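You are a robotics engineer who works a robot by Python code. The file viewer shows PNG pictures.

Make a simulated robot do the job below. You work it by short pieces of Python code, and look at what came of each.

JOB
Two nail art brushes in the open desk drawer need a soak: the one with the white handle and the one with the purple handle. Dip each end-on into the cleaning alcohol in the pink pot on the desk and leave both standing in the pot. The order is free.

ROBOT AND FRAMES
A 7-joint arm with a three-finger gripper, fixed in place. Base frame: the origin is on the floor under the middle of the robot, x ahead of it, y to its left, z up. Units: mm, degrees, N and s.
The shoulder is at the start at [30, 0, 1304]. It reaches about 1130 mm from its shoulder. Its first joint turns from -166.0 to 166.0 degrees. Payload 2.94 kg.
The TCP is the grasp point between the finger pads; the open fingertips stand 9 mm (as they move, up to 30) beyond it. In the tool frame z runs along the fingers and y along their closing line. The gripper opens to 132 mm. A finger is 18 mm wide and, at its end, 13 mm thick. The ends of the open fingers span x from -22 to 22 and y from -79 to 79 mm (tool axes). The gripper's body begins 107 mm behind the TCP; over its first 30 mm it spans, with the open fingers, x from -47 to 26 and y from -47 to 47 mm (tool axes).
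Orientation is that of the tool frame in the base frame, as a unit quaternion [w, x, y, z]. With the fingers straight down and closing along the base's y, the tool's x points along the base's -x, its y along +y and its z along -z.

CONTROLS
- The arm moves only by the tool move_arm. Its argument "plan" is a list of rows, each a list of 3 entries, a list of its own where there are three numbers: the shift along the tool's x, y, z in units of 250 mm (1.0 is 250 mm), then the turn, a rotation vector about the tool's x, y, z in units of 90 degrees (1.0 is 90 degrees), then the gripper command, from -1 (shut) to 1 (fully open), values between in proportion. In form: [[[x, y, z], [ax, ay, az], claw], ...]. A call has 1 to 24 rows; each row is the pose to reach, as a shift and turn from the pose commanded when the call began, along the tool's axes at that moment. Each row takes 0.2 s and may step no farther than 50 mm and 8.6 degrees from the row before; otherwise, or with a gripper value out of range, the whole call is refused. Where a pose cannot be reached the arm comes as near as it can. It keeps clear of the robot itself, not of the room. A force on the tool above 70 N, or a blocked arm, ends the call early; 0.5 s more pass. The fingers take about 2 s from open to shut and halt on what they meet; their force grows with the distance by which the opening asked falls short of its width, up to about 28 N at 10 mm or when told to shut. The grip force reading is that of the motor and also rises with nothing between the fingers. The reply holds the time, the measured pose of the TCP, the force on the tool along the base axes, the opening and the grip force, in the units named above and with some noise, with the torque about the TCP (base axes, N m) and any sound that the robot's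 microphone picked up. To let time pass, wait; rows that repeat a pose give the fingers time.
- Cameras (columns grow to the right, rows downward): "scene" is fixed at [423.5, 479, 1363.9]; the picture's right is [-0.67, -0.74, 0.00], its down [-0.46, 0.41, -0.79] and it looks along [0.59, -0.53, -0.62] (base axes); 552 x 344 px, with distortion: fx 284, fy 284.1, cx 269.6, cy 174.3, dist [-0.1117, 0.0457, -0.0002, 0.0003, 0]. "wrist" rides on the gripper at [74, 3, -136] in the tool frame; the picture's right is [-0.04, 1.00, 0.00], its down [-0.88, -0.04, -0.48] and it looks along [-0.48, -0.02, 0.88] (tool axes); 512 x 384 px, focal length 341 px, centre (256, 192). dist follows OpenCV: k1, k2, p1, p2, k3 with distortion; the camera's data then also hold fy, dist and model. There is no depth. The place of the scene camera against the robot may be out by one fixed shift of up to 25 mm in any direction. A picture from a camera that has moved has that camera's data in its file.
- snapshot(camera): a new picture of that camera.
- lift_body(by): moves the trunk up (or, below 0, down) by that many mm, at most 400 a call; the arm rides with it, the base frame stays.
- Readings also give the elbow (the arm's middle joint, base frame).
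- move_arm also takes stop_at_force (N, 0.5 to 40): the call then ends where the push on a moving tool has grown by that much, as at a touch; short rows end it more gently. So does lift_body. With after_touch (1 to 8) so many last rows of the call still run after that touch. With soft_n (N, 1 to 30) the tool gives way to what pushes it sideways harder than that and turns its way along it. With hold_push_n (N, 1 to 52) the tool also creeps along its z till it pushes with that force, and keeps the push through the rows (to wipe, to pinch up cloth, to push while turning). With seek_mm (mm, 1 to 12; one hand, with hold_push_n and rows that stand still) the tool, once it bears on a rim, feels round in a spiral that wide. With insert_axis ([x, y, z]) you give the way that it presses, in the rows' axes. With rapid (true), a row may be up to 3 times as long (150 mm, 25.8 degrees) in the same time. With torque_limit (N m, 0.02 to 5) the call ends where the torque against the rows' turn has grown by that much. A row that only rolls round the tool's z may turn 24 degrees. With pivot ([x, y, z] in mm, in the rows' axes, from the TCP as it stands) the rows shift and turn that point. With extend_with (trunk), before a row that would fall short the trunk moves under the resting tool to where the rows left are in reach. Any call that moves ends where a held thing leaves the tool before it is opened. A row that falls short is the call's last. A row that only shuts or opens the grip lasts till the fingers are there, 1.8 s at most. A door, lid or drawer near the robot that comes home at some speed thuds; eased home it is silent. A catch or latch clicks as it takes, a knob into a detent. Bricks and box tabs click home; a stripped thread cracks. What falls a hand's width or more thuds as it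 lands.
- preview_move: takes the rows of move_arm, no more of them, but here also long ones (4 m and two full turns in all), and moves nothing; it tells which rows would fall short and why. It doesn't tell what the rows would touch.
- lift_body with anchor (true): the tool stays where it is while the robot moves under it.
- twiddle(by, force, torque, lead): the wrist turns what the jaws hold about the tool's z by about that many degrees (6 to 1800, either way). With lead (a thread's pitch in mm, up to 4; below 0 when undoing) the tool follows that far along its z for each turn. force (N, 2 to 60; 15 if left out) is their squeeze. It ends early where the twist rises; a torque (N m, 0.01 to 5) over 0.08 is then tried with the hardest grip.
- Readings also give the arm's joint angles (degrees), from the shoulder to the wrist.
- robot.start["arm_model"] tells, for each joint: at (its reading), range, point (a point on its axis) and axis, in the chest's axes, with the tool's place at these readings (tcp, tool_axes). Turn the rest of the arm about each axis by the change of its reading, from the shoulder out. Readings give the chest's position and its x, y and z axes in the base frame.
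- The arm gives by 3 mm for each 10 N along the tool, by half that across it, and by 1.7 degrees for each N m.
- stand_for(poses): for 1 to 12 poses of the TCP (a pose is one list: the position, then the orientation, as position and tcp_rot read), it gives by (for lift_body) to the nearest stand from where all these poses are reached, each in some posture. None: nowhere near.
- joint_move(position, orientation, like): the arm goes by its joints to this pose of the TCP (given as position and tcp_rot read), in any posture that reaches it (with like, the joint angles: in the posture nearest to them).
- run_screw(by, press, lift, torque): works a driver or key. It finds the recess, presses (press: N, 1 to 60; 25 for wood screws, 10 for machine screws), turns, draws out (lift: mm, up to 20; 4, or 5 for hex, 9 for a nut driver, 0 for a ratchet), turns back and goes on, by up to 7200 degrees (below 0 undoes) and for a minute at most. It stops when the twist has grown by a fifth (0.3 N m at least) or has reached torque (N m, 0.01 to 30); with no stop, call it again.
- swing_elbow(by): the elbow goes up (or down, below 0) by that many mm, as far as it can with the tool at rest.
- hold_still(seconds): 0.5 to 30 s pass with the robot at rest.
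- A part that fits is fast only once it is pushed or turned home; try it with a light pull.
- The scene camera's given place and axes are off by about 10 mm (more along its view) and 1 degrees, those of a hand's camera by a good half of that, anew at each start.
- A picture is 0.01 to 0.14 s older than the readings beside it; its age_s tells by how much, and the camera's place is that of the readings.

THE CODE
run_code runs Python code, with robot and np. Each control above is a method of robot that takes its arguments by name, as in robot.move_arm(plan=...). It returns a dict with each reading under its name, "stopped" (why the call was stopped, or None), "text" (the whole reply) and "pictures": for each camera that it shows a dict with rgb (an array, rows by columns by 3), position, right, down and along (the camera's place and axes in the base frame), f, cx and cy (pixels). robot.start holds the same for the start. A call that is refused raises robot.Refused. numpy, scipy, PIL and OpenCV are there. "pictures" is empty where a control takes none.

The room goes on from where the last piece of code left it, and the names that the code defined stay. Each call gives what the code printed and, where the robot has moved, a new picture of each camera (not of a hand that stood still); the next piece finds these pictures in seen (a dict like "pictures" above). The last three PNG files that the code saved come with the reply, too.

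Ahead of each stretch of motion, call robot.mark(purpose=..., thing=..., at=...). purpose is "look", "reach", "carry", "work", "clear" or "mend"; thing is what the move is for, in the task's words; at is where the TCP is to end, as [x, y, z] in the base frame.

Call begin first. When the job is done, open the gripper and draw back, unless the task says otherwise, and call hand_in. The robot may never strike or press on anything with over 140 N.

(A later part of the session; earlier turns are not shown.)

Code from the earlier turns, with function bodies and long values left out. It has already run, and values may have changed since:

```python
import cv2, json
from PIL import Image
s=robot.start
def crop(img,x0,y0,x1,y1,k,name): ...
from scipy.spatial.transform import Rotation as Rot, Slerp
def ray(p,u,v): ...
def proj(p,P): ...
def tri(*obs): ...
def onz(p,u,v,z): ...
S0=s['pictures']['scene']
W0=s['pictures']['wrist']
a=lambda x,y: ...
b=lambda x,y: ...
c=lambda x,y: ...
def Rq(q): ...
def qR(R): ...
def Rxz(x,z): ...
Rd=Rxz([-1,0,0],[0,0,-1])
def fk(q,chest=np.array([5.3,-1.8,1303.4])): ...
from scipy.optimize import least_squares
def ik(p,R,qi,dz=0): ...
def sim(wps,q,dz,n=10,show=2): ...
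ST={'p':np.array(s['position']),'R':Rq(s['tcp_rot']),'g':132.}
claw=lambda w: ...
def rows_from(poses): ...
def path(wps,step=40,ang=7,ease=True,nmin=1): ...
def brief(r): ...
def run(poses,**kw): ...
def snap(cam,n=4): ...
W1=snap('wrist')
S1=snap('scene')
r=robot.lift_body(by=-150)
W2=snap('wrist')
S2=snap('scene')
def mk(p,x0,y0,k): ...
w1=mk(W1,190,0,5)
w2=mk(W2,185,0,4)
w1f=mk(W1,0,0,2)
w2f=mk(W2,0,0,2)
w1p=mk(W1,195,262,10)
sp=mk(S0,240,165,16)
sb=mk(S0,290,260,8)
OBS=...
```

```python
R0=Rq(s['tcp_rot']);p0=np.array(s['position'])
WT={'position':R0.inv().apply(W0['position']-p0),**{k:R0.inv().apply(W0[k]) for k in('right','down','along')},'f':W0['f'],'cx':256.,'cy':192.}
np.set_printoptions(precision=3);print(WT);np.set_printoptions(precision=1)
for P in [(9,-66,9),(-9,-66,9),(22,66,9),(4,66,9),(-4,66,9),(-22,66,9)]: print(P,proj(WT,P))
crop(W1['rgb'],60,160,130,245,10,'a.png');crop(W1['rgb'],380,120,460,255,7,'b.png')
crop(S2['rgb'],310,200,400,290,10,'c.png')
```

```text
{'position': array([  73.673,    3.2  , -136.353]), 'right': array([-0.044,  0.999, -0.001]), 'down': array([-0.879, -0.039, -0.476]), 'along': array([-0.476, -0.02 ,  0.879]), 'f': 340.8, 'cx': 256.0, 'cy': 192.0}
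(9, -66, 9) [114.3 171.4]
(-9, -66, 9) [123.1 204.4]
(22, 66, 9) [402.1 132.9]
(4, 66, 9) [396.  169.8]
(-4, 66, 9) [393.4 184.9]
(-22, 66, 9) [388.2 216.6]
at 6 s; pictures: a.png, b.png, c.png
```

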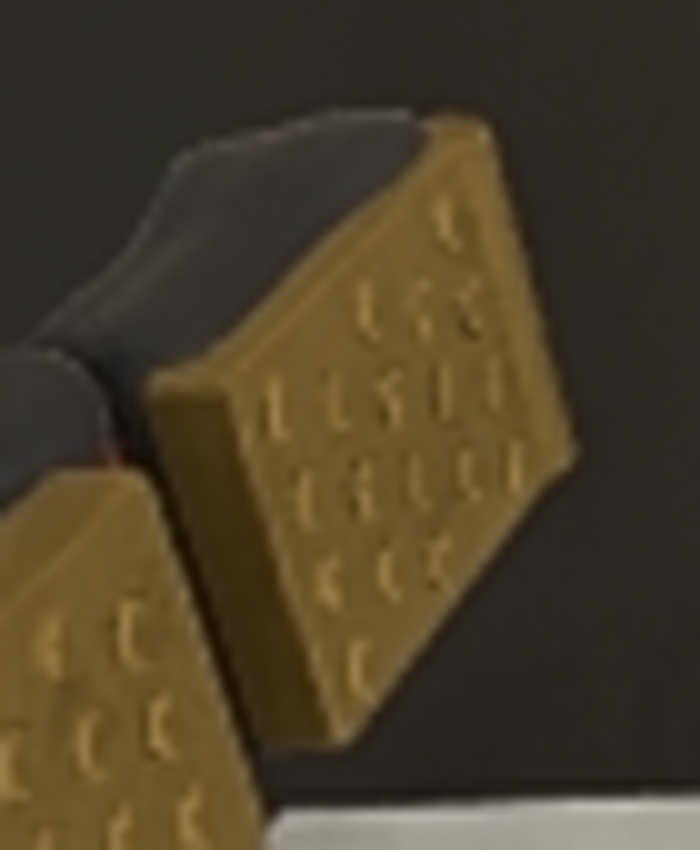

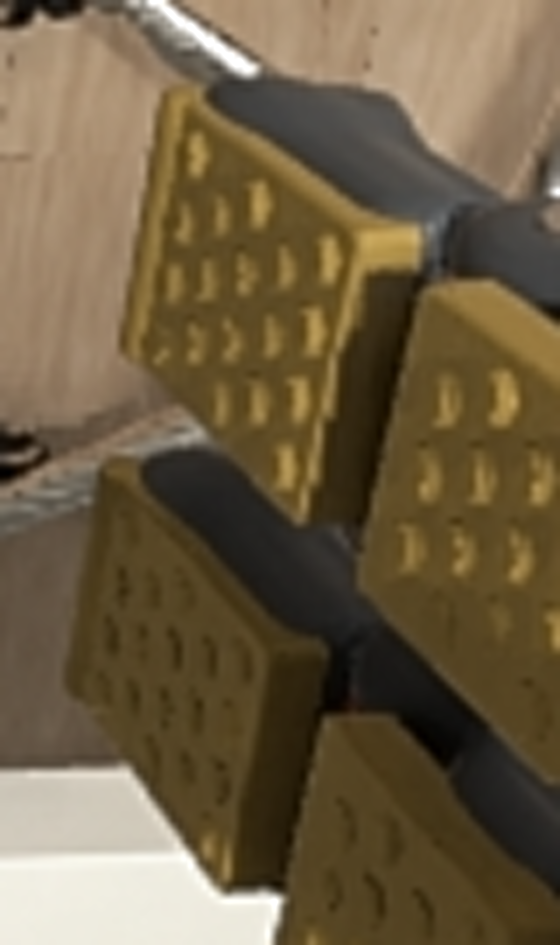

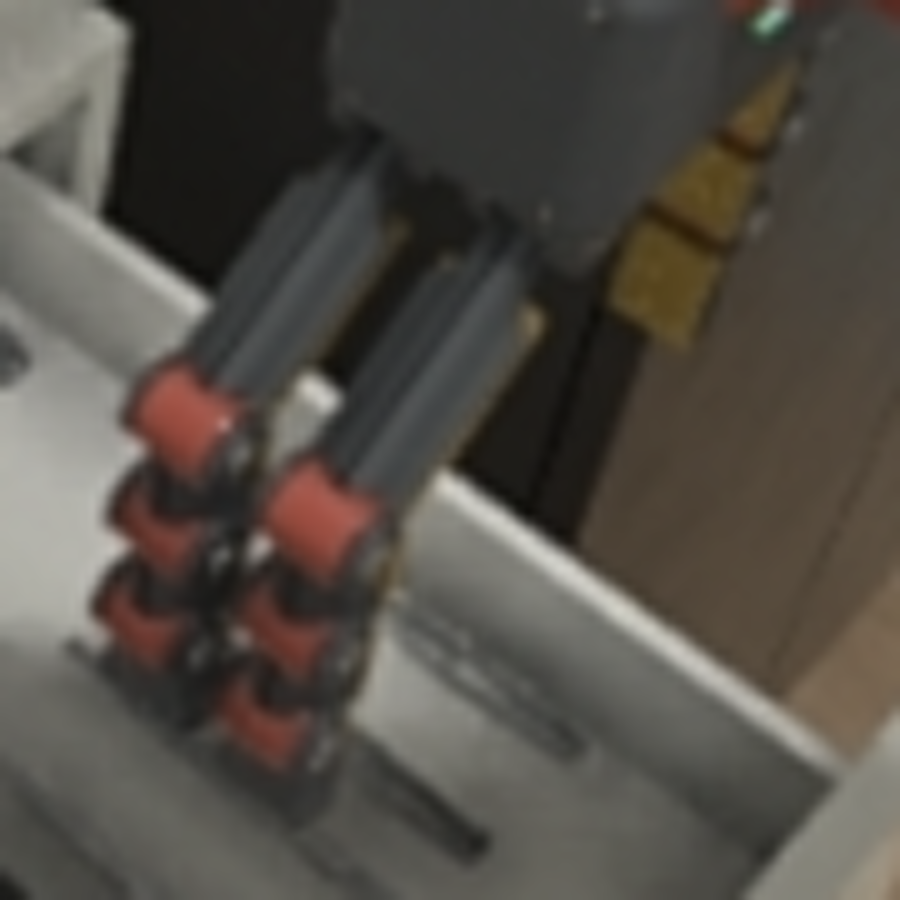

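```python
r=run(path([([625,180,870],Rd,60),([668,189,780],Rd,26)],step=30))
W3=snap('wrist');S3=snap('scene');crop(W3['rgb'],0,0,512,384,2,'a.png');crop(S3['rgb'],260,170,380,320,6,'b.png')
```

```text
{'stopped': None, 't': 8.4, 'position': [668.4, 189.4, 783.9], 'tcp_rot': [0.0, 0.001, 1.0, -0.001], 'wrist_force': [0.7, 0.3, 0.2], 'wrist_torque': [-0.01, 0.0, 0.03], 'gripper_width': 26.3, 'grasp_force': 0.0, 'joint angles': [-16.5, 44.4, 23.1, 75.8, -0.1, 36.3, 16.7], 'trunk travel left (down, up)': [-218.0, 322.0]}
["joints allow a turn about the tool's z of: [150.0, -180.0]"]
at 8 s; pictures: scene, wrist, a.png, b.png
```

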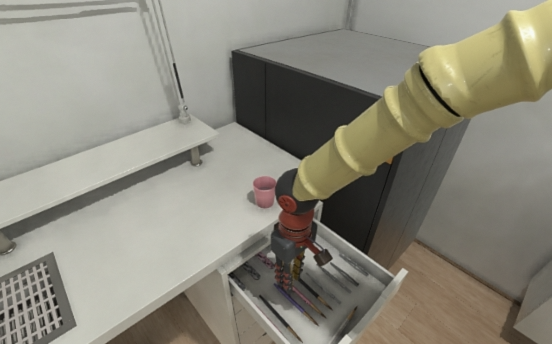

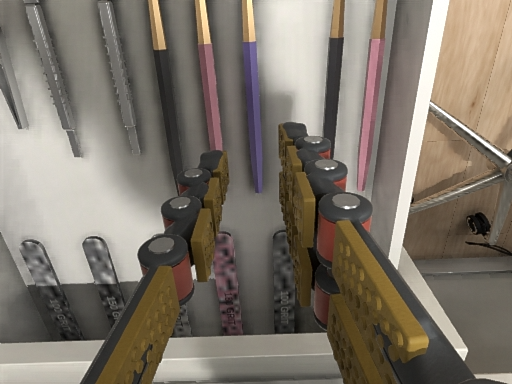

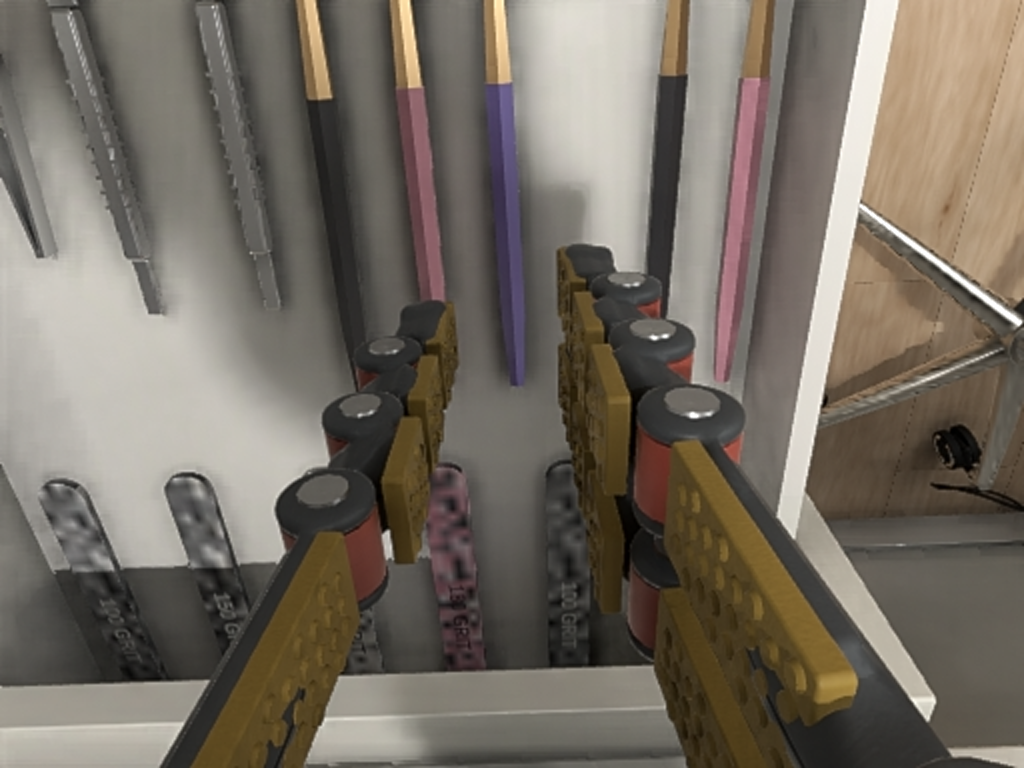

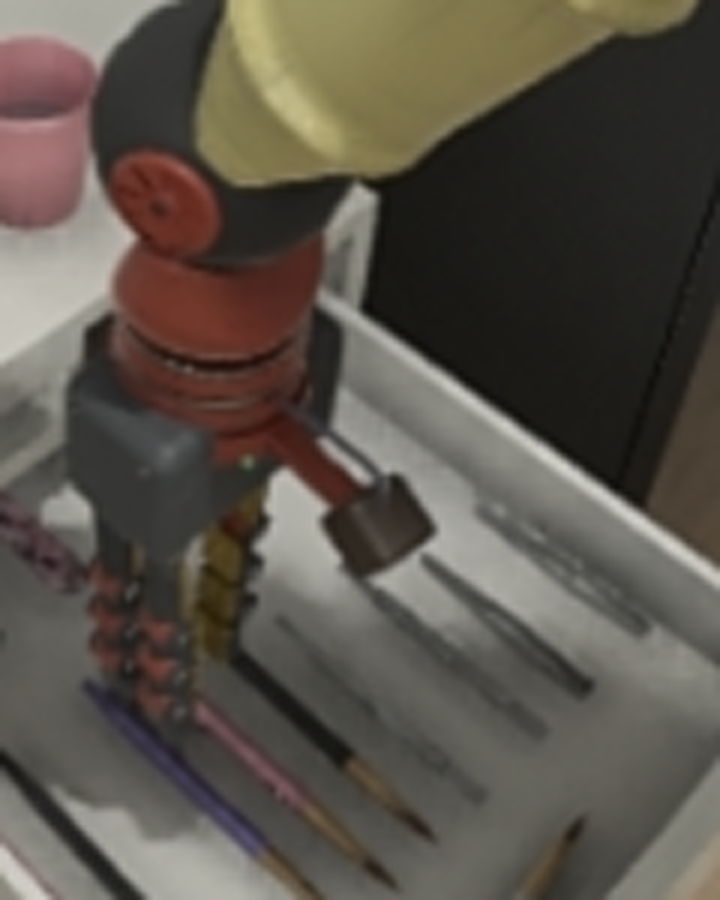

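```python
w3=mk(W3,0,0,2)
OBS['purple ferr'].append(w3(499,85));OBS['purple end'].append(w3(517,385));OBS['pink ferr'].append(w3(410,89));OBS['black ferr'].append(w3(319,100))
OBS['black2 ferr']=[a(390,833),w1(648,501),w2(619,510),w3(674,76)]
OBS['pink2 ferr']=[w1(727,503),w2(704,512),w3(755,79)]
OBS['pink2 end']=[w1(707,813),w2(670,817),w3(722,380)]
OBS['unit corner L'].append(w3(935,698))
FING=[((9,-66,9),(108.5,171.7)),((-9,-66,9),(117.3,204.8)),((22,66,9),(403.2,132.5)),((4,66,9),(396.7,169.6)),((-4,66,9),(394.3,185.4)),((-22,66,9),(389,218.5))]
def corr(p,x):
    if p.get('cal'): return p
    e=x[6:12] if 'dist' in p else x[:6]
    M=np.c_[p['right'],p['down'],p['along']]
    U,_,Vt=np.linalg.svd(M);M=U@Vt
    q=dict(p);q['position']=p['position']+M@e[:3]
    M2=M@Rot.from_rotvec(np.radians(e[3:6])).as_matrix()
    q['right'],q['down'],q['along']=M2.T;q['cal']=True
    if 'dist' not in p: q['cx']=p['cx']-.5;q['cy']=p['cy']-.5
    return q
def BA():
    names=list(OBS);X0=np.array([tri(*OBS[n])[0] for n in names])
    views={id(o[0]):o[0] for n in names for o in OBS[n]};wv=[k for k,v in views.items() if 'dist' not in v]
    def cams(x):
        cs={k:corr(v,x) for k,v in views.items()}
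        for i,k in enumerate(wv):
            c_=dict(cs[k]);c_['cal']=False;c_['cx']+=.5;c_['cy']+=.5;cs[k]=corr(c_,x[12+6*i:18+6*i])
        return cs
    n0=12+6*len(wv)
    def f(x):
        cs=cams(x);X=x[n0:].reshape(-1,3);res=[x[:3]/4,x[3:6]/.5,x[6:9]/12,x[9:12]/1]
        e=x[12:n0].reshape(-1,6);res+=[(e[:,:3]/.4).ravel(),(e[:,3:]/.06).ravel()]
        for n,P in zip(names,X):
            for p,u,v in OBS[n]: res.append((proj(cs[id(p)],P)-(u,v))/.5)
        wt=corr(WT,x)
        for P,uv in FING: res.append((proj(wt,P)-uv)/1.2)
        return np.concatenate(res)
    r=least_squares(f,np.r_[np.zeros(n0),X0.ravel()],loss='soft_l1')
    print('cost',r.cost,len(r.fun),'wrist',np.round(r.x[:6],2).tolist(),'scene',np.round(r.x[6:12],2).tolist())
    return r.x[:12],dict(zip(names,r.x[n0:].reshape(-1,3)))
CAL,PT=BA()
for n,P in PT.items(): print(n,P,[np.round(proj(corr(p,CAL),P)-(u,v),1).tolist() for p,u,v in OBS[n]])
```

```text
cost 18.069419997476434 214 wrist [-0.06, 0.38, 3.82, 0.34, 0.3, 0.01] scene [4.88, -8.42, -12.68, 0.42, -0.07, 0.11]
white tip [531.5  73.7 677.7] [[0.5, -0.4], [0.5, -0.2], [-0.3, -0.9], [0.1, 1.3]]
white ferr [526.6 122.4 681.7] [[-0.1, -0.1], [0.7, 0.0], [-0.7, -0.9], [-0.0, 1.2]]
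white end [516.9 234.  670.2] [[-0.6, -0.9], [-0.1, 1.3]]
black tip [567.3 131.1 676.2] [[0.1, 0.4], [0.8, -0.6], [-0.6, -0.4], [-0.1, 1.4]]
black ferr [617.3 129.8 678.3] [[0.9, -0.2], [1.0, 0.0], [-1.0, -0.8], [-0.7, 1.0], [0.8, -0.0]]
black end [725.  128.4 680.6] [[-0.1, -0.4], [-0.6, -0.6], [0.0, 0.8]]
pink ferr [615.2 159.4 678.2] [[0.1, 0.2], [0.7, -0.1], [-0.7, -0.5], [-0.0, 1.1], [0.3, -0.1]]
pink end [724.6 160.2 678.6] [[-0.2, -0.3], [-0.5, -0.8], [-0.1, 1.0]]
purple tip [564.1 187.2 678.5] [[0.5, 0.3], [-0.6, -0.5], [-0.0, 1.2]]
purple ferr [615.2 188.2 677.7] [[-0.2, -0.1], [-0.8, -0.5], [-0.1, 1.0], [0.3, -0.2]]
purple end [724.9 189.7 678. ] [[-0.3, -0.4], [0.8, 0.1], [-0.7, -0.6], [-0.1, 0.9], [0.2, -0.3]]
black2 tip [564.4 244.7 677.5] [[0.1, 0.1], [-0.8, -0.6], [0.1, 1.1]]
black2 end [723.6 241.7 679.7] [[-0.2, -0.2], [-0.5, -0.8], [-0.1, 1.0]]
front in R [496.5 -45.  763.1] [[-0.2, 0.1], [0.6, 0.1], [-0.8, -0.7], [0.0, 1.0]]
front out R [481.4 -46.1 761.3] [[-0.1, 0.2], [0.7, -0.0], [-1.6, -1.3], [0.4, 1.5]]
notch L in [496.1 193.7 761.9] [[-0.2, -0.1], [-0.6, -0.8], [-0.1, 1.2]]
front in L [496.3 294.2 760.1] [[-0.6, -1.1], [-0.2, 1.5]]
desk corner [ 801.5 -139.1  816.3] [[0.1, 0.1], [-0.8, -0.5], [-0.2, 1.2]]
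unit corner L [777.6 309.2 784.3] [[-0.2, 0.1], [-1.0, -1.0], [0.2, 1.3], [-0.0, -0.4]]
unit corner R [782.7 -63.8 780.4] [[-0.1, 0.4], [-0.8, -0.7], [-0.2, 1.2]]
floor corner L [512.7 278.7 679.6] [[-0.6, -0.6], [-0.1, 1.1]]
black2 ferr [614.9 244.  679. ] [[0.2, 0.0], [-0.6, -0.7], [0.1, 1.0], [0.1, -0.0]]
pink2 ferr [616.9 270.1 678.7] [[-0.3, -0.6], [-0.1, 1.1], [0.1, -0.1]]
pink2 end [723.8 269.3 682.6] [[-0.6, -0.7], [0.5, 1.2], [-0.2, -0.3]]
at 8 s; pictures: none, as the robot has not moved
```

```python
def circ(c,r,n=360):
    t=np.linspace(0,2*np.pi,n,endpoint=False);return np.c_[c[0]+r*np.cos(t),c[1]+r*np.sin(t),np.full(n,c[2])]
RIM=[w1p(*q) for q in [(122,560),(576,572),(350,400),(350,726),(200,444),(500,452),(190,678),(510,682)]]+[sp(*q) for q in [(205,290),(592,295),(400,168),(400,420)]]
BASE=[w1p(*q) for q in [(380,99),(290,122),(470,128),(240,168),(515,175)]]+[sp(*q) for q in [(400,692),(300,665),(500,660)]]+[w2f(452,712),w2f(425,719),w2f(480,720)]
def fitpot():
    def f(x):
        res=[]
        for L,z,r in((RIM,x[2],x[3]),(BASE,x[4],x[5])):
            for p,u,v in L:
                P=onz(corr(p,CAL),u,v,z);res.append((np.linalg.norm(P[:2]-x[:2])-r)/(1.5 if 'dist' in p else 1))
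        res.append((x[4]-816.3)/2)
        return res
    r=least_squares(f,[857,110,890,32,816,24]);print(r.x,r.fun);return r.x
POT=fitpot()
wt=corr(WT,CAL)
def ony(p,u,v,k,val):
    o,d=ray(p,u,v);return o+d*(val-o[k])/d[k]
print('tips',ony(wt,226.5,151,0,9),ony(wt,279,124.5,0,22))
for z in (830,840,850,860): print(z,np.linalg.norm(onz(corr(W1,CAL),*w1p(365,508)[1:],z)[:2]-POT[:2]))
for nm,u,v,xx in [('k1',355,350,8),('k2',322,415,8),('k3',277,505,8),('k1r',661,290,21),('k2r',694,340,21),('k3r',745,415,21)]: print(nm,ony(wt,u/2,v/2,0,xx))
crop(W3['rgb'],160,100,360,260,5,'a.png')
```

```text
[871.   93.1 890.7  32.6 816.6  22.8] [-0.5  0.1  0.8 -0.2 -0.8 -0.4 -0.2  0.  -0.5  0.7  0.9  0.6 -0.5 -0.8
 -0.3  0.3  0.7 -1.2 -0.3 -0.4  0.6  0.8  0.4  0.2]
tips [  9.  -13.3  28.8] [22.  13.4 27.6]
830 54.07379558366613
840 43.09773829693039
850 32.12736801052009
860 21.17152700544256
k1 [  8.  -33.5   4.4]
k2 [  8.  -34.1 -23.8]
k3 [  8.  -34.6 -50.4]
k1r [21.  32.7 -0.3]
k2r [ 21.   33.5 -25.2]
k3r [ 21.   34.5 -50.8]
at 8 s; pictures: a.png
```

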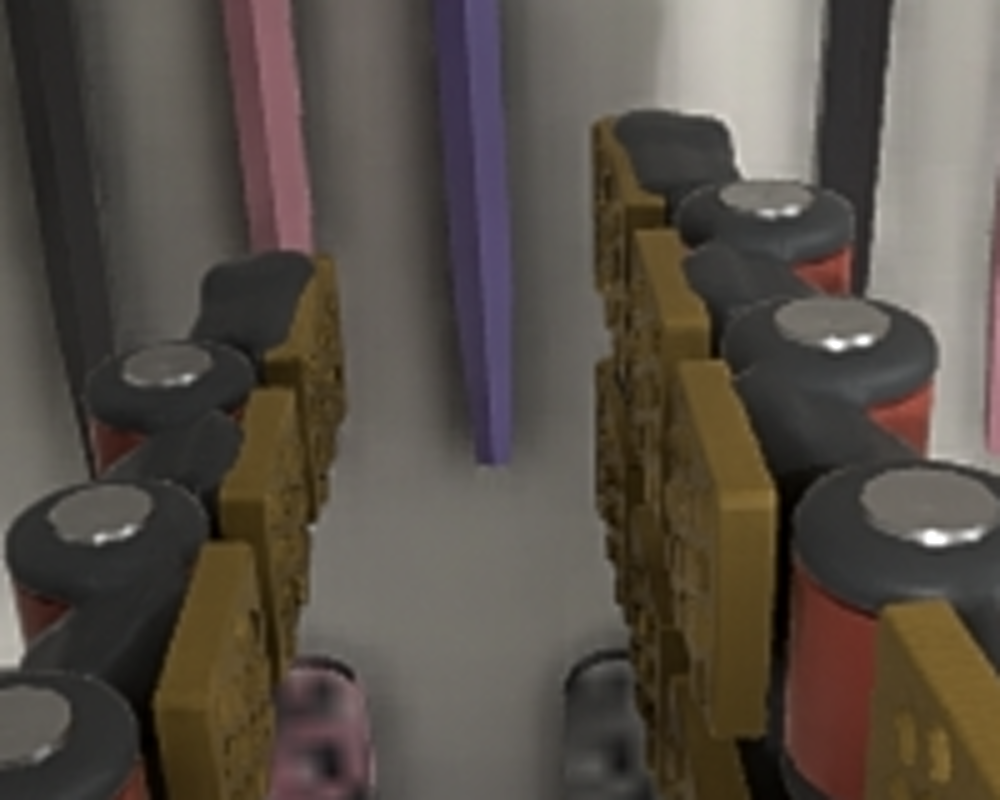

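```python
def sync(n=6):
    rs=[robot.snapshot(camera='scene') for i in range(n)]
    ST['p']=np.mean([r['position'] for r in rs],0);ST['R']=Rot.concatenate([Rq(r['tcp_rot']) for r in rs]).mean()
    return np.std([r['position'] for r in rs],0)
try: print(sync(),ST['p'],np.degrees((Rd.inv()*ST['R']).as_rotvec()))
except Exception as e:
    print('x',e);ST['p']=np.array(r['position'])
robot.mark(purpose='reach',thing='brush with the purple handle',at=[679,190,704])
r=run(path([([679,190.5,735],Rd,22),([679,190.5,714],Rd,22)],step=20))
W4=snap('wrist');crop(W4['rgb'],130,0,390,220,4,'a.png')
```

```text
x 'position'
{'stopped': None, 't': 9.8, 'position': [678.1, 188.9, 713.5], 'tcp_rot': [0.002, 0.001, 1.0, 0.001], 'wrist_force': [0.1, 0.1, -0.4], 'wrist_torque': [0.03, 0.0, -0.01], 'gripper_width': 22.6, 'grasp_force': 0.0, 'joint angles': [-16.1, 52.4, 23.6, 70.2, 0.2, 33.3, 16.1], 'trunk travel left (down, up)': [-218.0, 322.0]}
["joints allow a turn about the tool's z of: [150.0, -180.0]"]
at 10 s; pictures: scene, wrist, a.png
```

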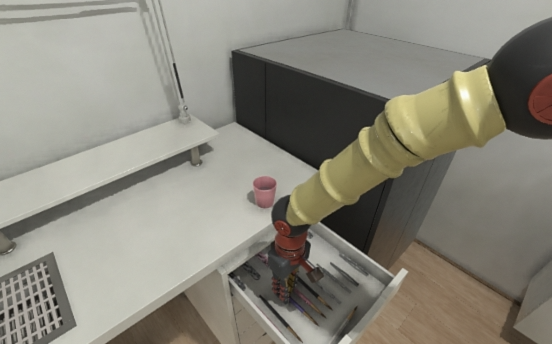

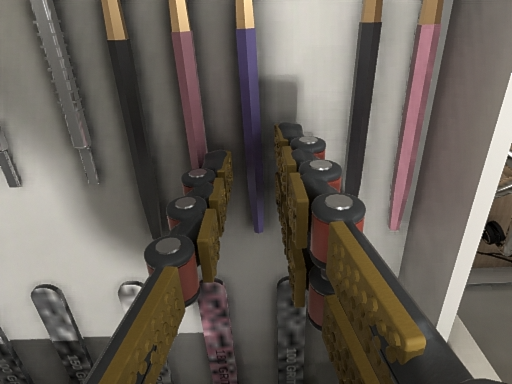

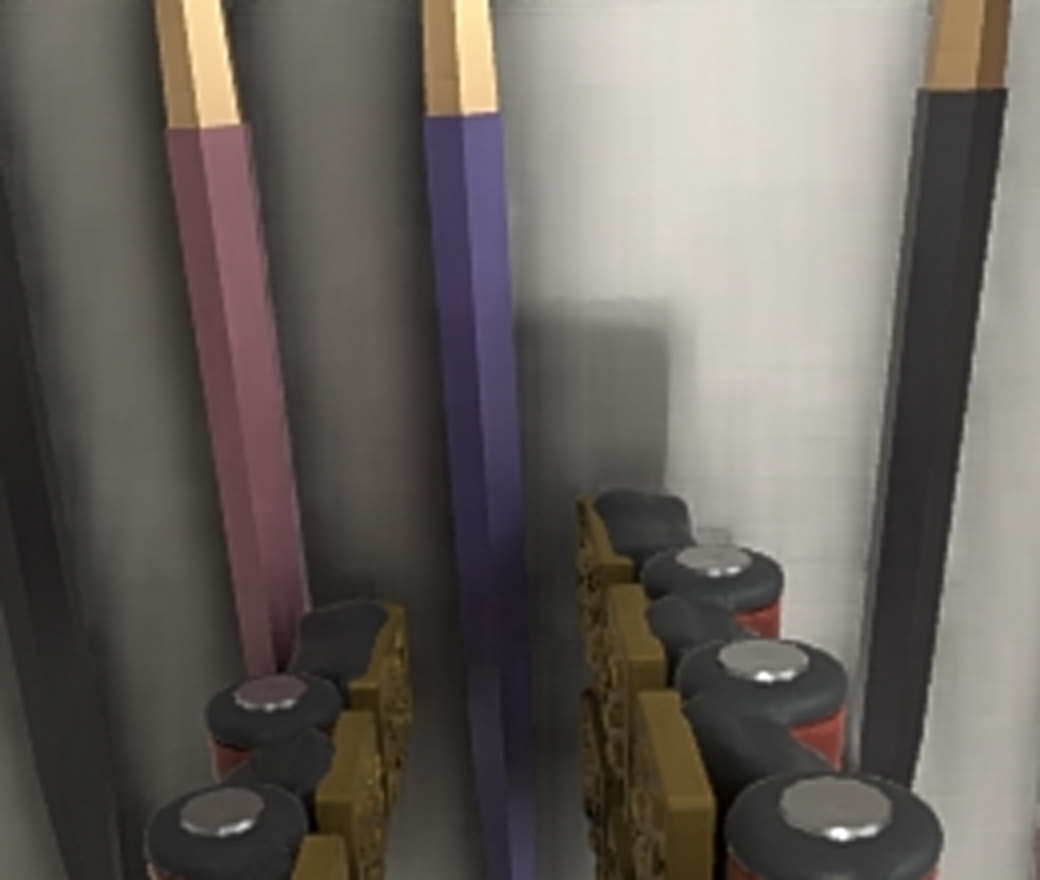

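```python
w4=mk(W4,130,0,4)
OBS['purple ferr'].append(w4(462,115));OBS['pink ferr'].append(w4(206,127));OBS['black2 ferr'].append(w4(962,90));OBS['purple end'].append((W4,258.5,232.5))
print(tri(*[(corr(p,CAL),u,v) for p,u,v in OBS['purple ferr']]),onz(corr(W4,CAL),*w4(462,115)[1:],678),onz(corr(W4,CAL),258.5,232.5,678))
p=ST['p'].copy()
poses=[(p+[0,1.2,-dz],Rd,22) for dz in (3,6,8,9.5,11,12.5,14,15.5)]
r=run(poses,stop_at_force=2.0)
```

```text
(array([614.7, 188.5, 678.6]), [0.2, 1.4, 1.1, 0.7, 0.4]) [614.3 188.4 678. ] [724.9 190.  678. ]
{'stopped': "stopped in row 6: the force on the tool changed by as much as was asked; the commanded pose now lies on the row's line, as far along as the tool got", 't': 11.5, 'position': [679.8, 190.8, 705.5], 'tcp_rot': [0.002, 0.001, 1.0, 0.001], 'wrist_force': [0.0, -0.8, 0.7], 'wrist_torque': [0.03, -0.02, -0.01], 'gripper_width': 22.6, 'grasp_force': 0.0, 'joint angles': [-16.3, 53.5, 23.6, 69.4, 0.2, 33.0, 16.3], 'trunk travel left (down, up)': [-220.0, 320.0]}
["joints allow a turn about the tool's z of: [150.0, -180.0]", "stopped in row 6: the force on the tool changed by as much as was asked; the commanded pose now lies on the row's line, as far along as the tool got"]
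at 12 s; pictures: scene, wrist
```

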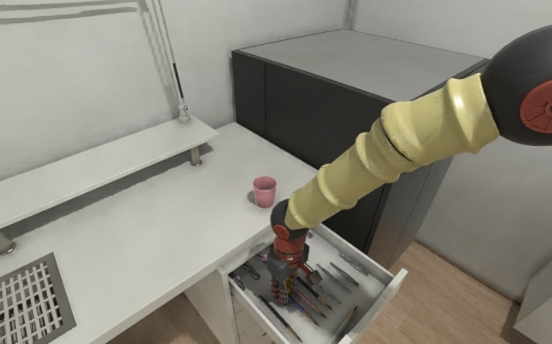

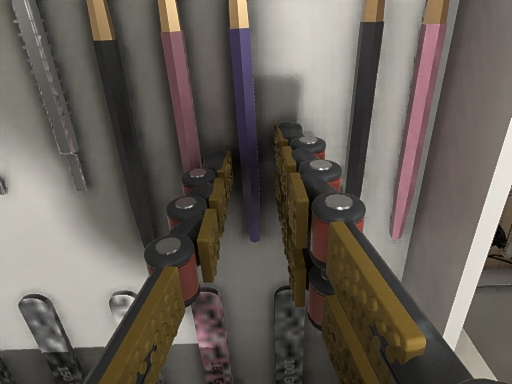

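```python
W5=snap('wrist',8);S5=snap('scene',8)
g=(255*(W5['rgb']/255.)**.6).astype(np.uint8)
crop(g,150,90,330,260,6,'a.png');crop(W5['rgb'],130,0,390,60,4,'b.png');crop((255*(S5['rgb']/255.)**.7).astype(np.uint8),255,255,335,335,11,'c.png')
C5=corr(W5,CAL)
for n in('pink ferr','purple ferr','black2 ferr','purple end'): print(n,(proj(C5,PT[n])-[130,0]+.5)*4-.5)
```

```text
pink ferr [166.6 149.3]
purple ferr [439.5 136.3]
black2 ferr [975.6 108.4]
purple end [500.2 978.3]
at 12 s; pictures: a.png, b.png, c.png
```

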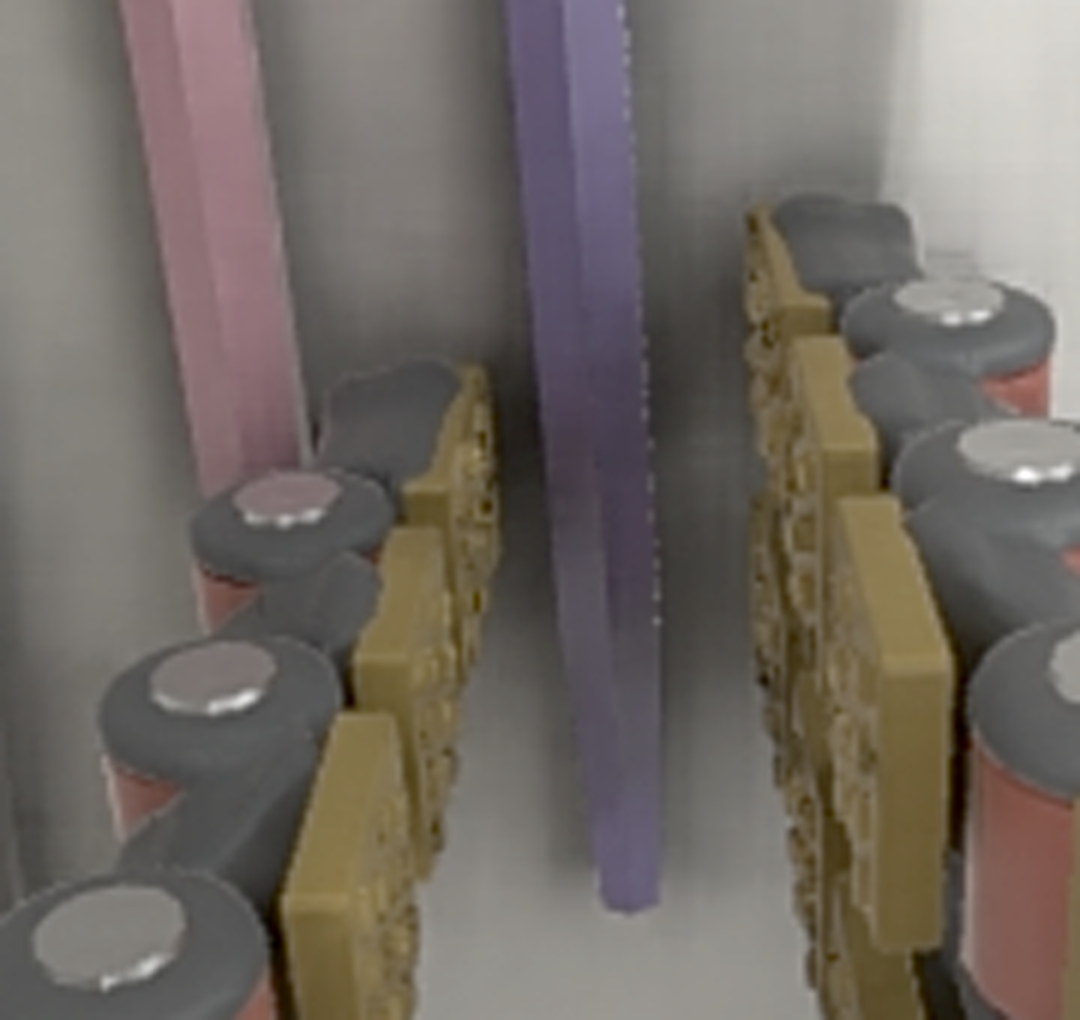

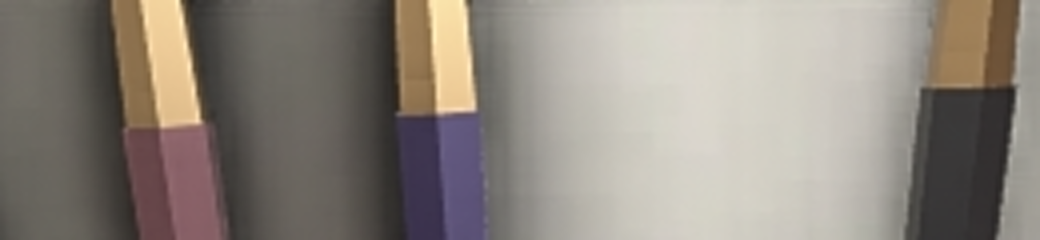

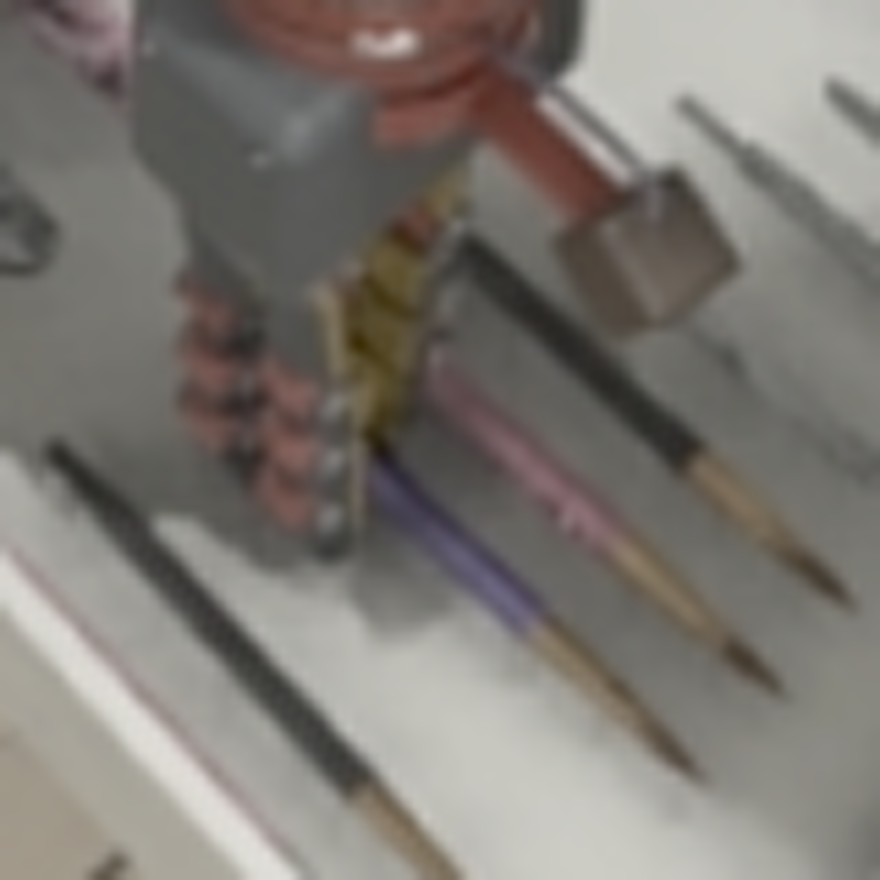

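```python
p=ST['p'].copy()
r=run([(p+[0,-1.3,0.2],ST['R'],16),(p+[0,-1.3,0.2],ST['R'],1),(p+[0,-1.3,0.2],ST['R'],1)])
W6=snap('wrist');crop((255*(W6['rgb']/255.)**.6).astype(np.uint8),150,0,350,260,4,'a.png')
```

```text
{'stopped': None, 't': 12.7, 'position': [678.7, 190.1, 703.0], 'tcp_rot': [0.001, 0.001, 1.0, 0.0], 'wrist_force': [-0.4, 1.1, 0.8], 'wrist_torque': [0.01, 0.0, -0.01], 'gripper_width': 8.8, 'grasp_force': 28.2, 'joint angles': [-16.3, 53.5, 23.6, 69.3, 0.1, 33.2, 16.3], 'trunk travel left (down, up)': [-220.0, 320.0]}
['mean force: [0.26, 0.23, -0.13]', "joints allow a turn about the tool's z of: [150.0, -180.0]"]
at 13 s; pictures: scene, wrist, a.png
```

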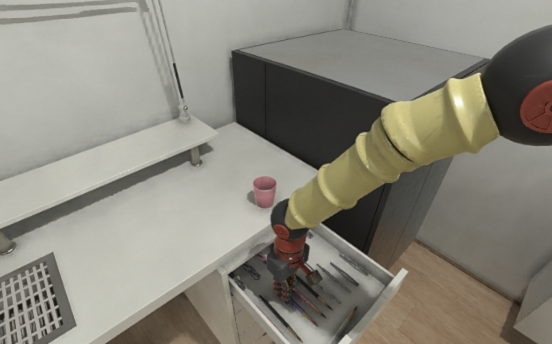

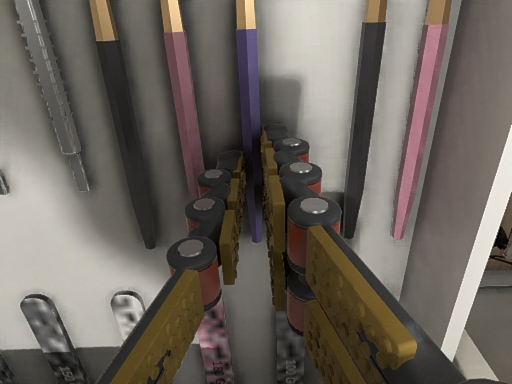

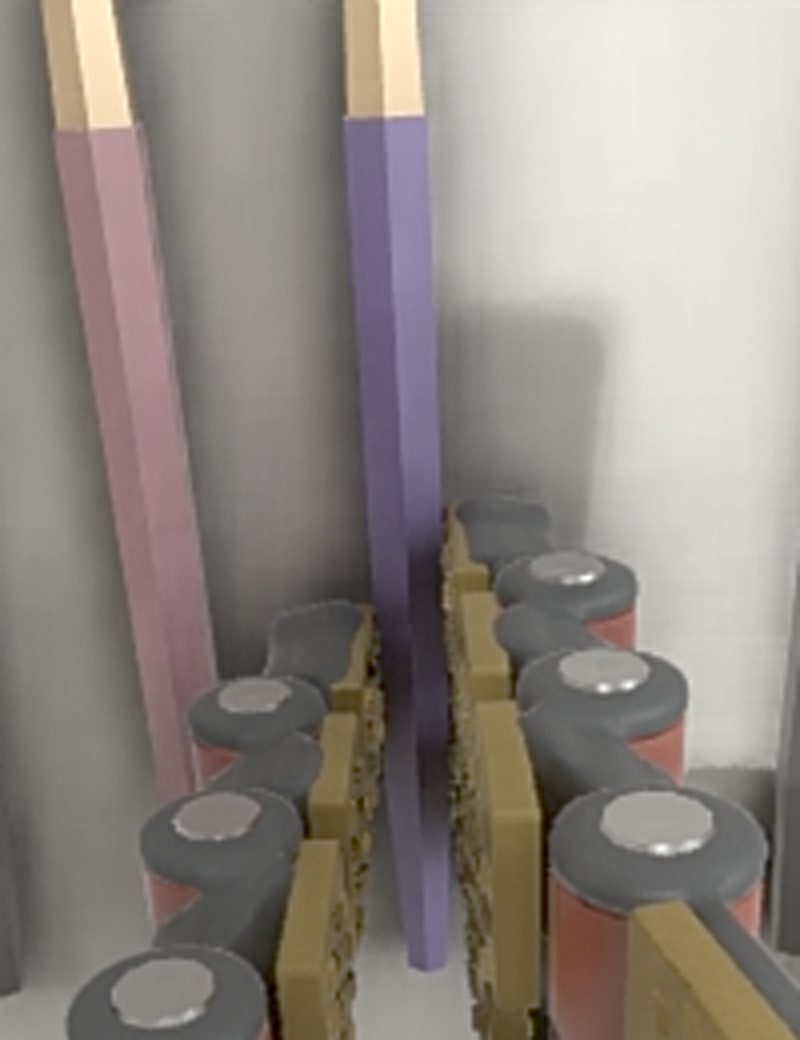

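```python
ST['p']=np.array([679.,189.8,704.6])
def Rp(pitch,az): return Rot.from_euler('z',az,degrees=True)*Rot.from_euler('y',-pitch,degrees=True)*Rd
azi=lambda x,y:np.degrees(np.arctan2(y,x-30))
TIP=np.array([115,0,26.])
wps=[([679,189.8,760],Rd,1),([700,180,860],Rp(18,7),1),([770,148,955],Rp(45,azi(770,148)),1)]
poses=path(wps,step=28,ang=5)
print(len(poses))
q=np.array(r['joint angles'])
for p,R,g in poses:
    q,e=ik(p,R,q,-148);print(p,'tip',p+R.apply(TIP),q,round(e,1))
Rf=Rp(72,azi(871,93));pf=np.array([871,93,921])-Rf.apply(TIP)
sim([(poses[-1][0],poses[-1][1]),(pf,Rf),(pf-[0,0,100],Rf)],q,-148)
print(robot.preview_move(plan=rows_from(poses+[(pf,Rf,1),(pf-[0,0,100],Rf,1)]))['text'])
```

```text
13
[679.  189.8 718.1] tip [564.1 190.  691.7] [-16.3  53.6  23.1  68.9   0.3  34.5  16.2] 0.0
[679.  189.8 744.5] tip [564.  189.9 718.4] [-16.3  51.   22.8  70.4   0.3  36.   16.2] 0.0
[679.3 189.7 770.3] tip [565.2 188.3 740.8] [-16.5  47.5  23.1  72.9  -0.4  35.   16.2] 0.0
[682.5 188.2 796.3] tip [571.  183.7 758.1] [-16.6  42.8  24.4  76.8  -2.3  30.3  16.2] 0.0
[688.1 185.6 821.7] tip [580.  178.  775.1] [-16.6  38.6  25.3  79.9  -4.3  26.   16.2] 0.0
[695.  182.3 845.3] tip [591.1 171.9 790.5] [-16.4  35.   26.2  82.6  -6.6  21.8  16.4] 0.0
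[702.2 179.  866. ] tip [603.2 166.5 803.2] [-16.   31.8  27.3  84.8  -9.3  17.3  17.3] 0.0
[710.8 175.  885.1] tip [617.3 162.1 814.5] [-15.6  28.7  28.8  86.5 -13.   12.6  19.8] 0.0
[721.3 170.2 903.2] tip [633.9 157.2 825.1] [-14.9  25.3  32.1  86.4 -18.6   8.3  24. ] 0.0
[733.5 164.7 920. ] tip [652.8 151.6 835. ] [-14.1  19.7  40.3  82.2 -25.4   5.2  29.3] 0.0
[747.1 158.4 935.3] tip [673.6 145.5 844. ] [-13.1  13.   51.8  74.7 -30.    3.   32.4] 0.0
[762.1 151.6 948.9] tip [696.3 139.  851.8] [-11.9   7.3  62.7  66.7 -31.8   1.   32.6] 0.0
[770. 148. 955.] tip [708.3 135.7 855.3] [-11.3   5.1  67.5  62.7 -32.1  -0.1  32.2] 0.0
[792.3 137.2 971.7] [-10.3  -0.7  82.   48.5 -32.2  -0.   32.1] 0.0 elbow [ 250.    39.9 1373.7]
[814.7 126.5 988.4] [ -9.2  -3.6  94.2  33.8 -32.2   0.   32. ] 0.0 elbow [ 235.6   33.4 1336.6]
[ 837.   115.7 1005. ] [-8.2 -1.8 94.9 30.5 -0.1 -4.7 -0.1] 0.0 elbow [ 240.9   30.4 1327.1]
[ 859.4  105.  1021.7] [-7.2  0.9 94.5 27.9 -0.1 -9.7  0. ] 0.0 elbow [ 249.6   27.9 1318.6]
[ 881.7   94.2 1038.4] [ -6.3   4.3  93.5  25.    0.  -14.6   0.1] 0.0 elbow [ 260.5   25.6 1308.7]
[ 881.7   94.2 1018.4] [ -6.4   6.5  93.7  24.2   0.  -16.2   0.1] 0.0 elbow [ 265.9   26.2 1299.2]
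[881.7  94.2 998.4] [ -6.4   8.9  93.7  23.5   0.  -17.8   0.1] 0.0 elbow [ 271.5   26.8 1289.2]
[881.7  94.2 978.4] [ -6.4  11.4  93.6  22.6   0.  -19.4   0.1] 0.0 elbow [ 277.2   27.5 1278.9]
[881.7  94.2 958.4] [ -6.4  14.1  93.3  21.7   0.  -20.9   0.1] 0.0 elbow [ 283.    28.1 1268.1]
[881.7  94.2 938.4] [ -6.4  16.8  92.9  20.8   0.  -22.4   0.1] 0.0 elbow [ 288.9   28.8 1256.8]
every row is in reach
at 13 s; pictures: scene, wrist
```

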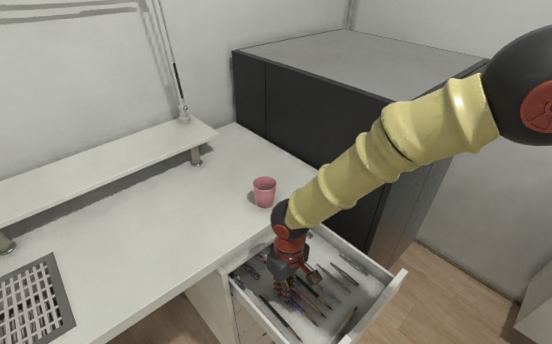

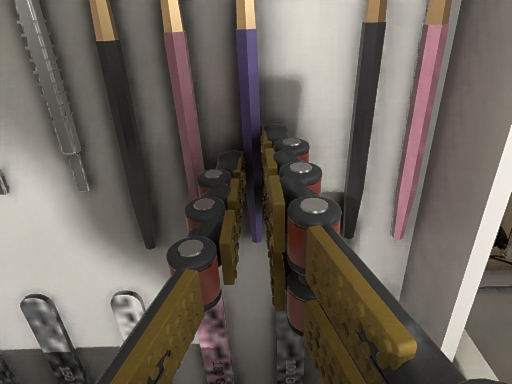

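```python
robot.mark(purpose='carry',thing='brush with the purple handle',at=[882,94,938])
wps=[([679,189.8,750],Rd,1),([686,186,820],Rp(6,12),1),([712,174,895],Rp(22,azi(712,174)),1),([770,148,975],Rp(43,azi(770,148)),1)]
r=run(path(wps,step=28,ang=5))
W7=snap('wrist',8);S7=snap('scene',8);crop(W7['rgb'],0,0,512,384,2,'a.png');crop(S7['rgb'],230,120,380,250,6,'b.png')
```

```text
{'stopped': None, 't': 16.0, 'position': [770.4, 150.0, 974.9], 'tcp_rot': [0.362, -0.094, 0.927, 0.035], 'wrist_force': [0.6, -0.6, -0.5], 'wrist_torque': [0.01, 0.0, -0.02], 'gripper_width': 8.8, 'grasp_force': 27.8, 'joint angles': [-11.3, 19.8, 31.9, 89.7, 0.4, -4.5, -0.7], 'trunk travel left (down, up)': [-220.0, 320.0]}
["joints allow a turn about the tool's z of: [330.0, -330.0]"]
at 16 s; pictures: scene, wrist, a.png, b.png
```

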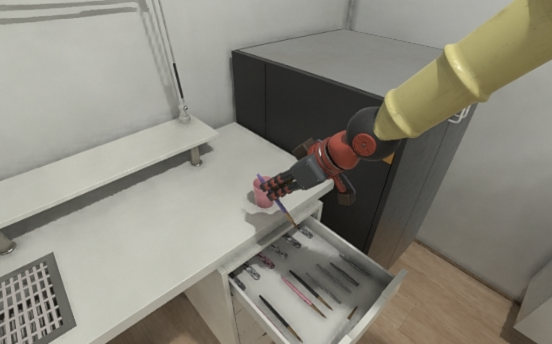

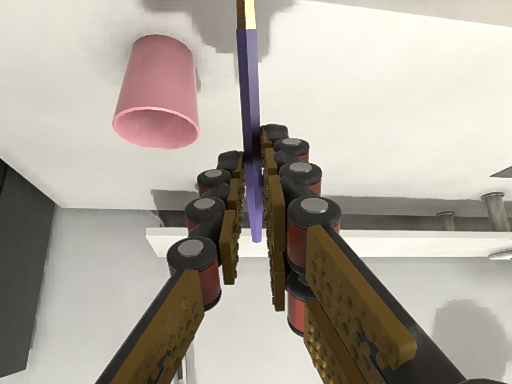

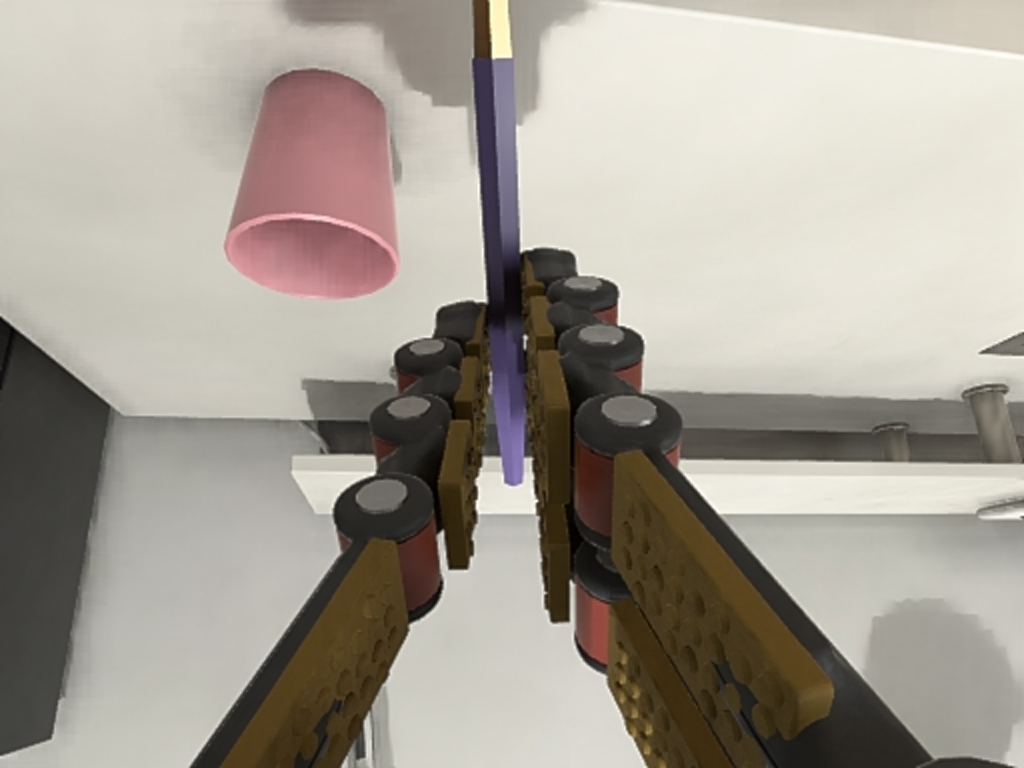

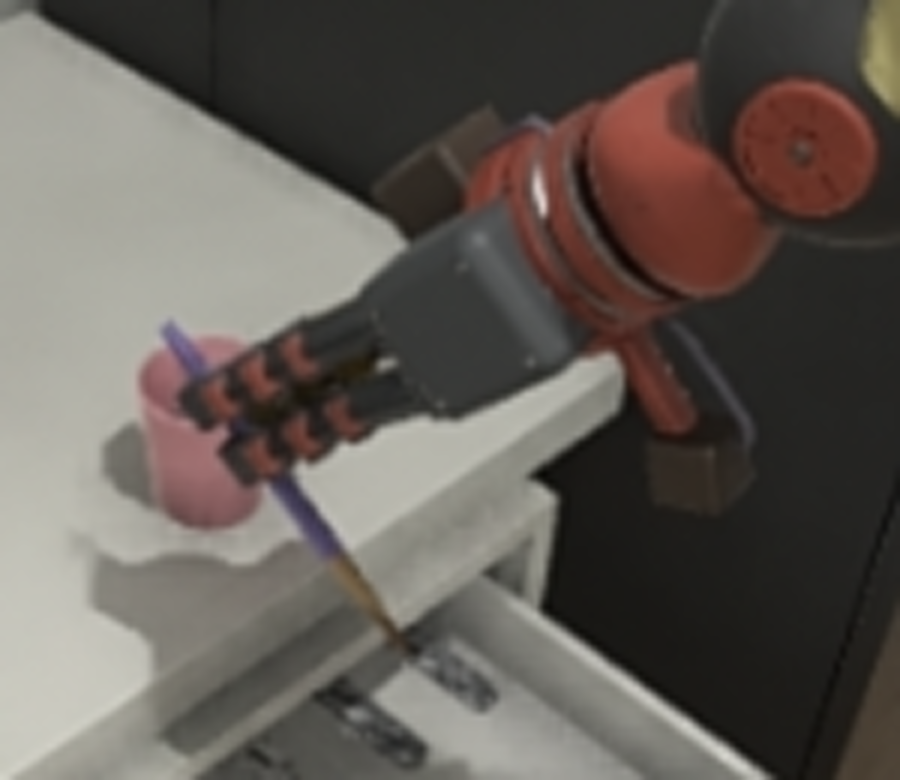

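```python
w7=mk(W7,0,0,2)
RIM+=[w7(*q) for q in [(224,245),(400,265),(300,212),(325,299),(250,219),(370,231),(250,278),(380,288)]]
BASE+=[w7(*q) for q in [(315,68),(285,73),(350,76),(375,92)]]
POT=fitpot()
def overlay(p,curves,x0,y0,x1,y1,k,name,gam=1):
    c_=corr(p,CAL);im=cv2.resize((255*(p['rgb'][y0:y1,x0:x1]/255.)**gam).astype(np.uint8),None,fx=k,fy=k,interpolation=cv2.INTER_CUBIC)
    for cu in curves:
        for P in cu:
            u=(proj(c_,P)-[x0,y0]+.5)*k-.5
            if np.all(np.abs(u)<1e4): cv2.circle(im,(int(round(u[0])),int(round(u[1]))),2,(0,255,0),-1)
    Image.fromarray(im).save(name)
potc=lambda:[circ([*POT[:2],POT[2]],POT[3],24),circ([*POT[:2],POT[4]],POT[5],24)]
overlay(W7,potc(),90,20,230,160,6,'a.png')
Rm=Rq(r['tcp_rot']);pm=np.array(r['position'])
print(np.degrees((ST['R'].inv()*Rm).as_rotvec()),pm-ST['p'])
print(ony(wt,246.5,28.8,2,26),ony(wt,256.5,242,2,26))
overlay(S7,[[pm+Rm.apply(x) for x in ([115,0,26],[64,0,26],[-46,0,26])]],230,120,380,250,6,'b.png')
```

```text
[872.1  92.8 889.6  32.7 816.6  23.2] [-0.6  0.3  0.7  0.  -1.  -0.4 -0.2  0.3 -0.8  1.   1.1  0.3  0.  -0.2
  0.7  0.7  0.3 -0.4 -0.4 -0.9  0.1 -0.6  0.2  0.   0.8 -0.9 -0.4 -0.
  1.1  0.9  0.8 -1.3 -0.4 -1.1  0.3  0.1]
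[-0.   0.4 -0.3] [ 0.4  2.  -0.1]
[64.5 -0.1 26. ] [-46.3  -0.3  26. ]
at 16 s; pictures: a.png, b.png
```

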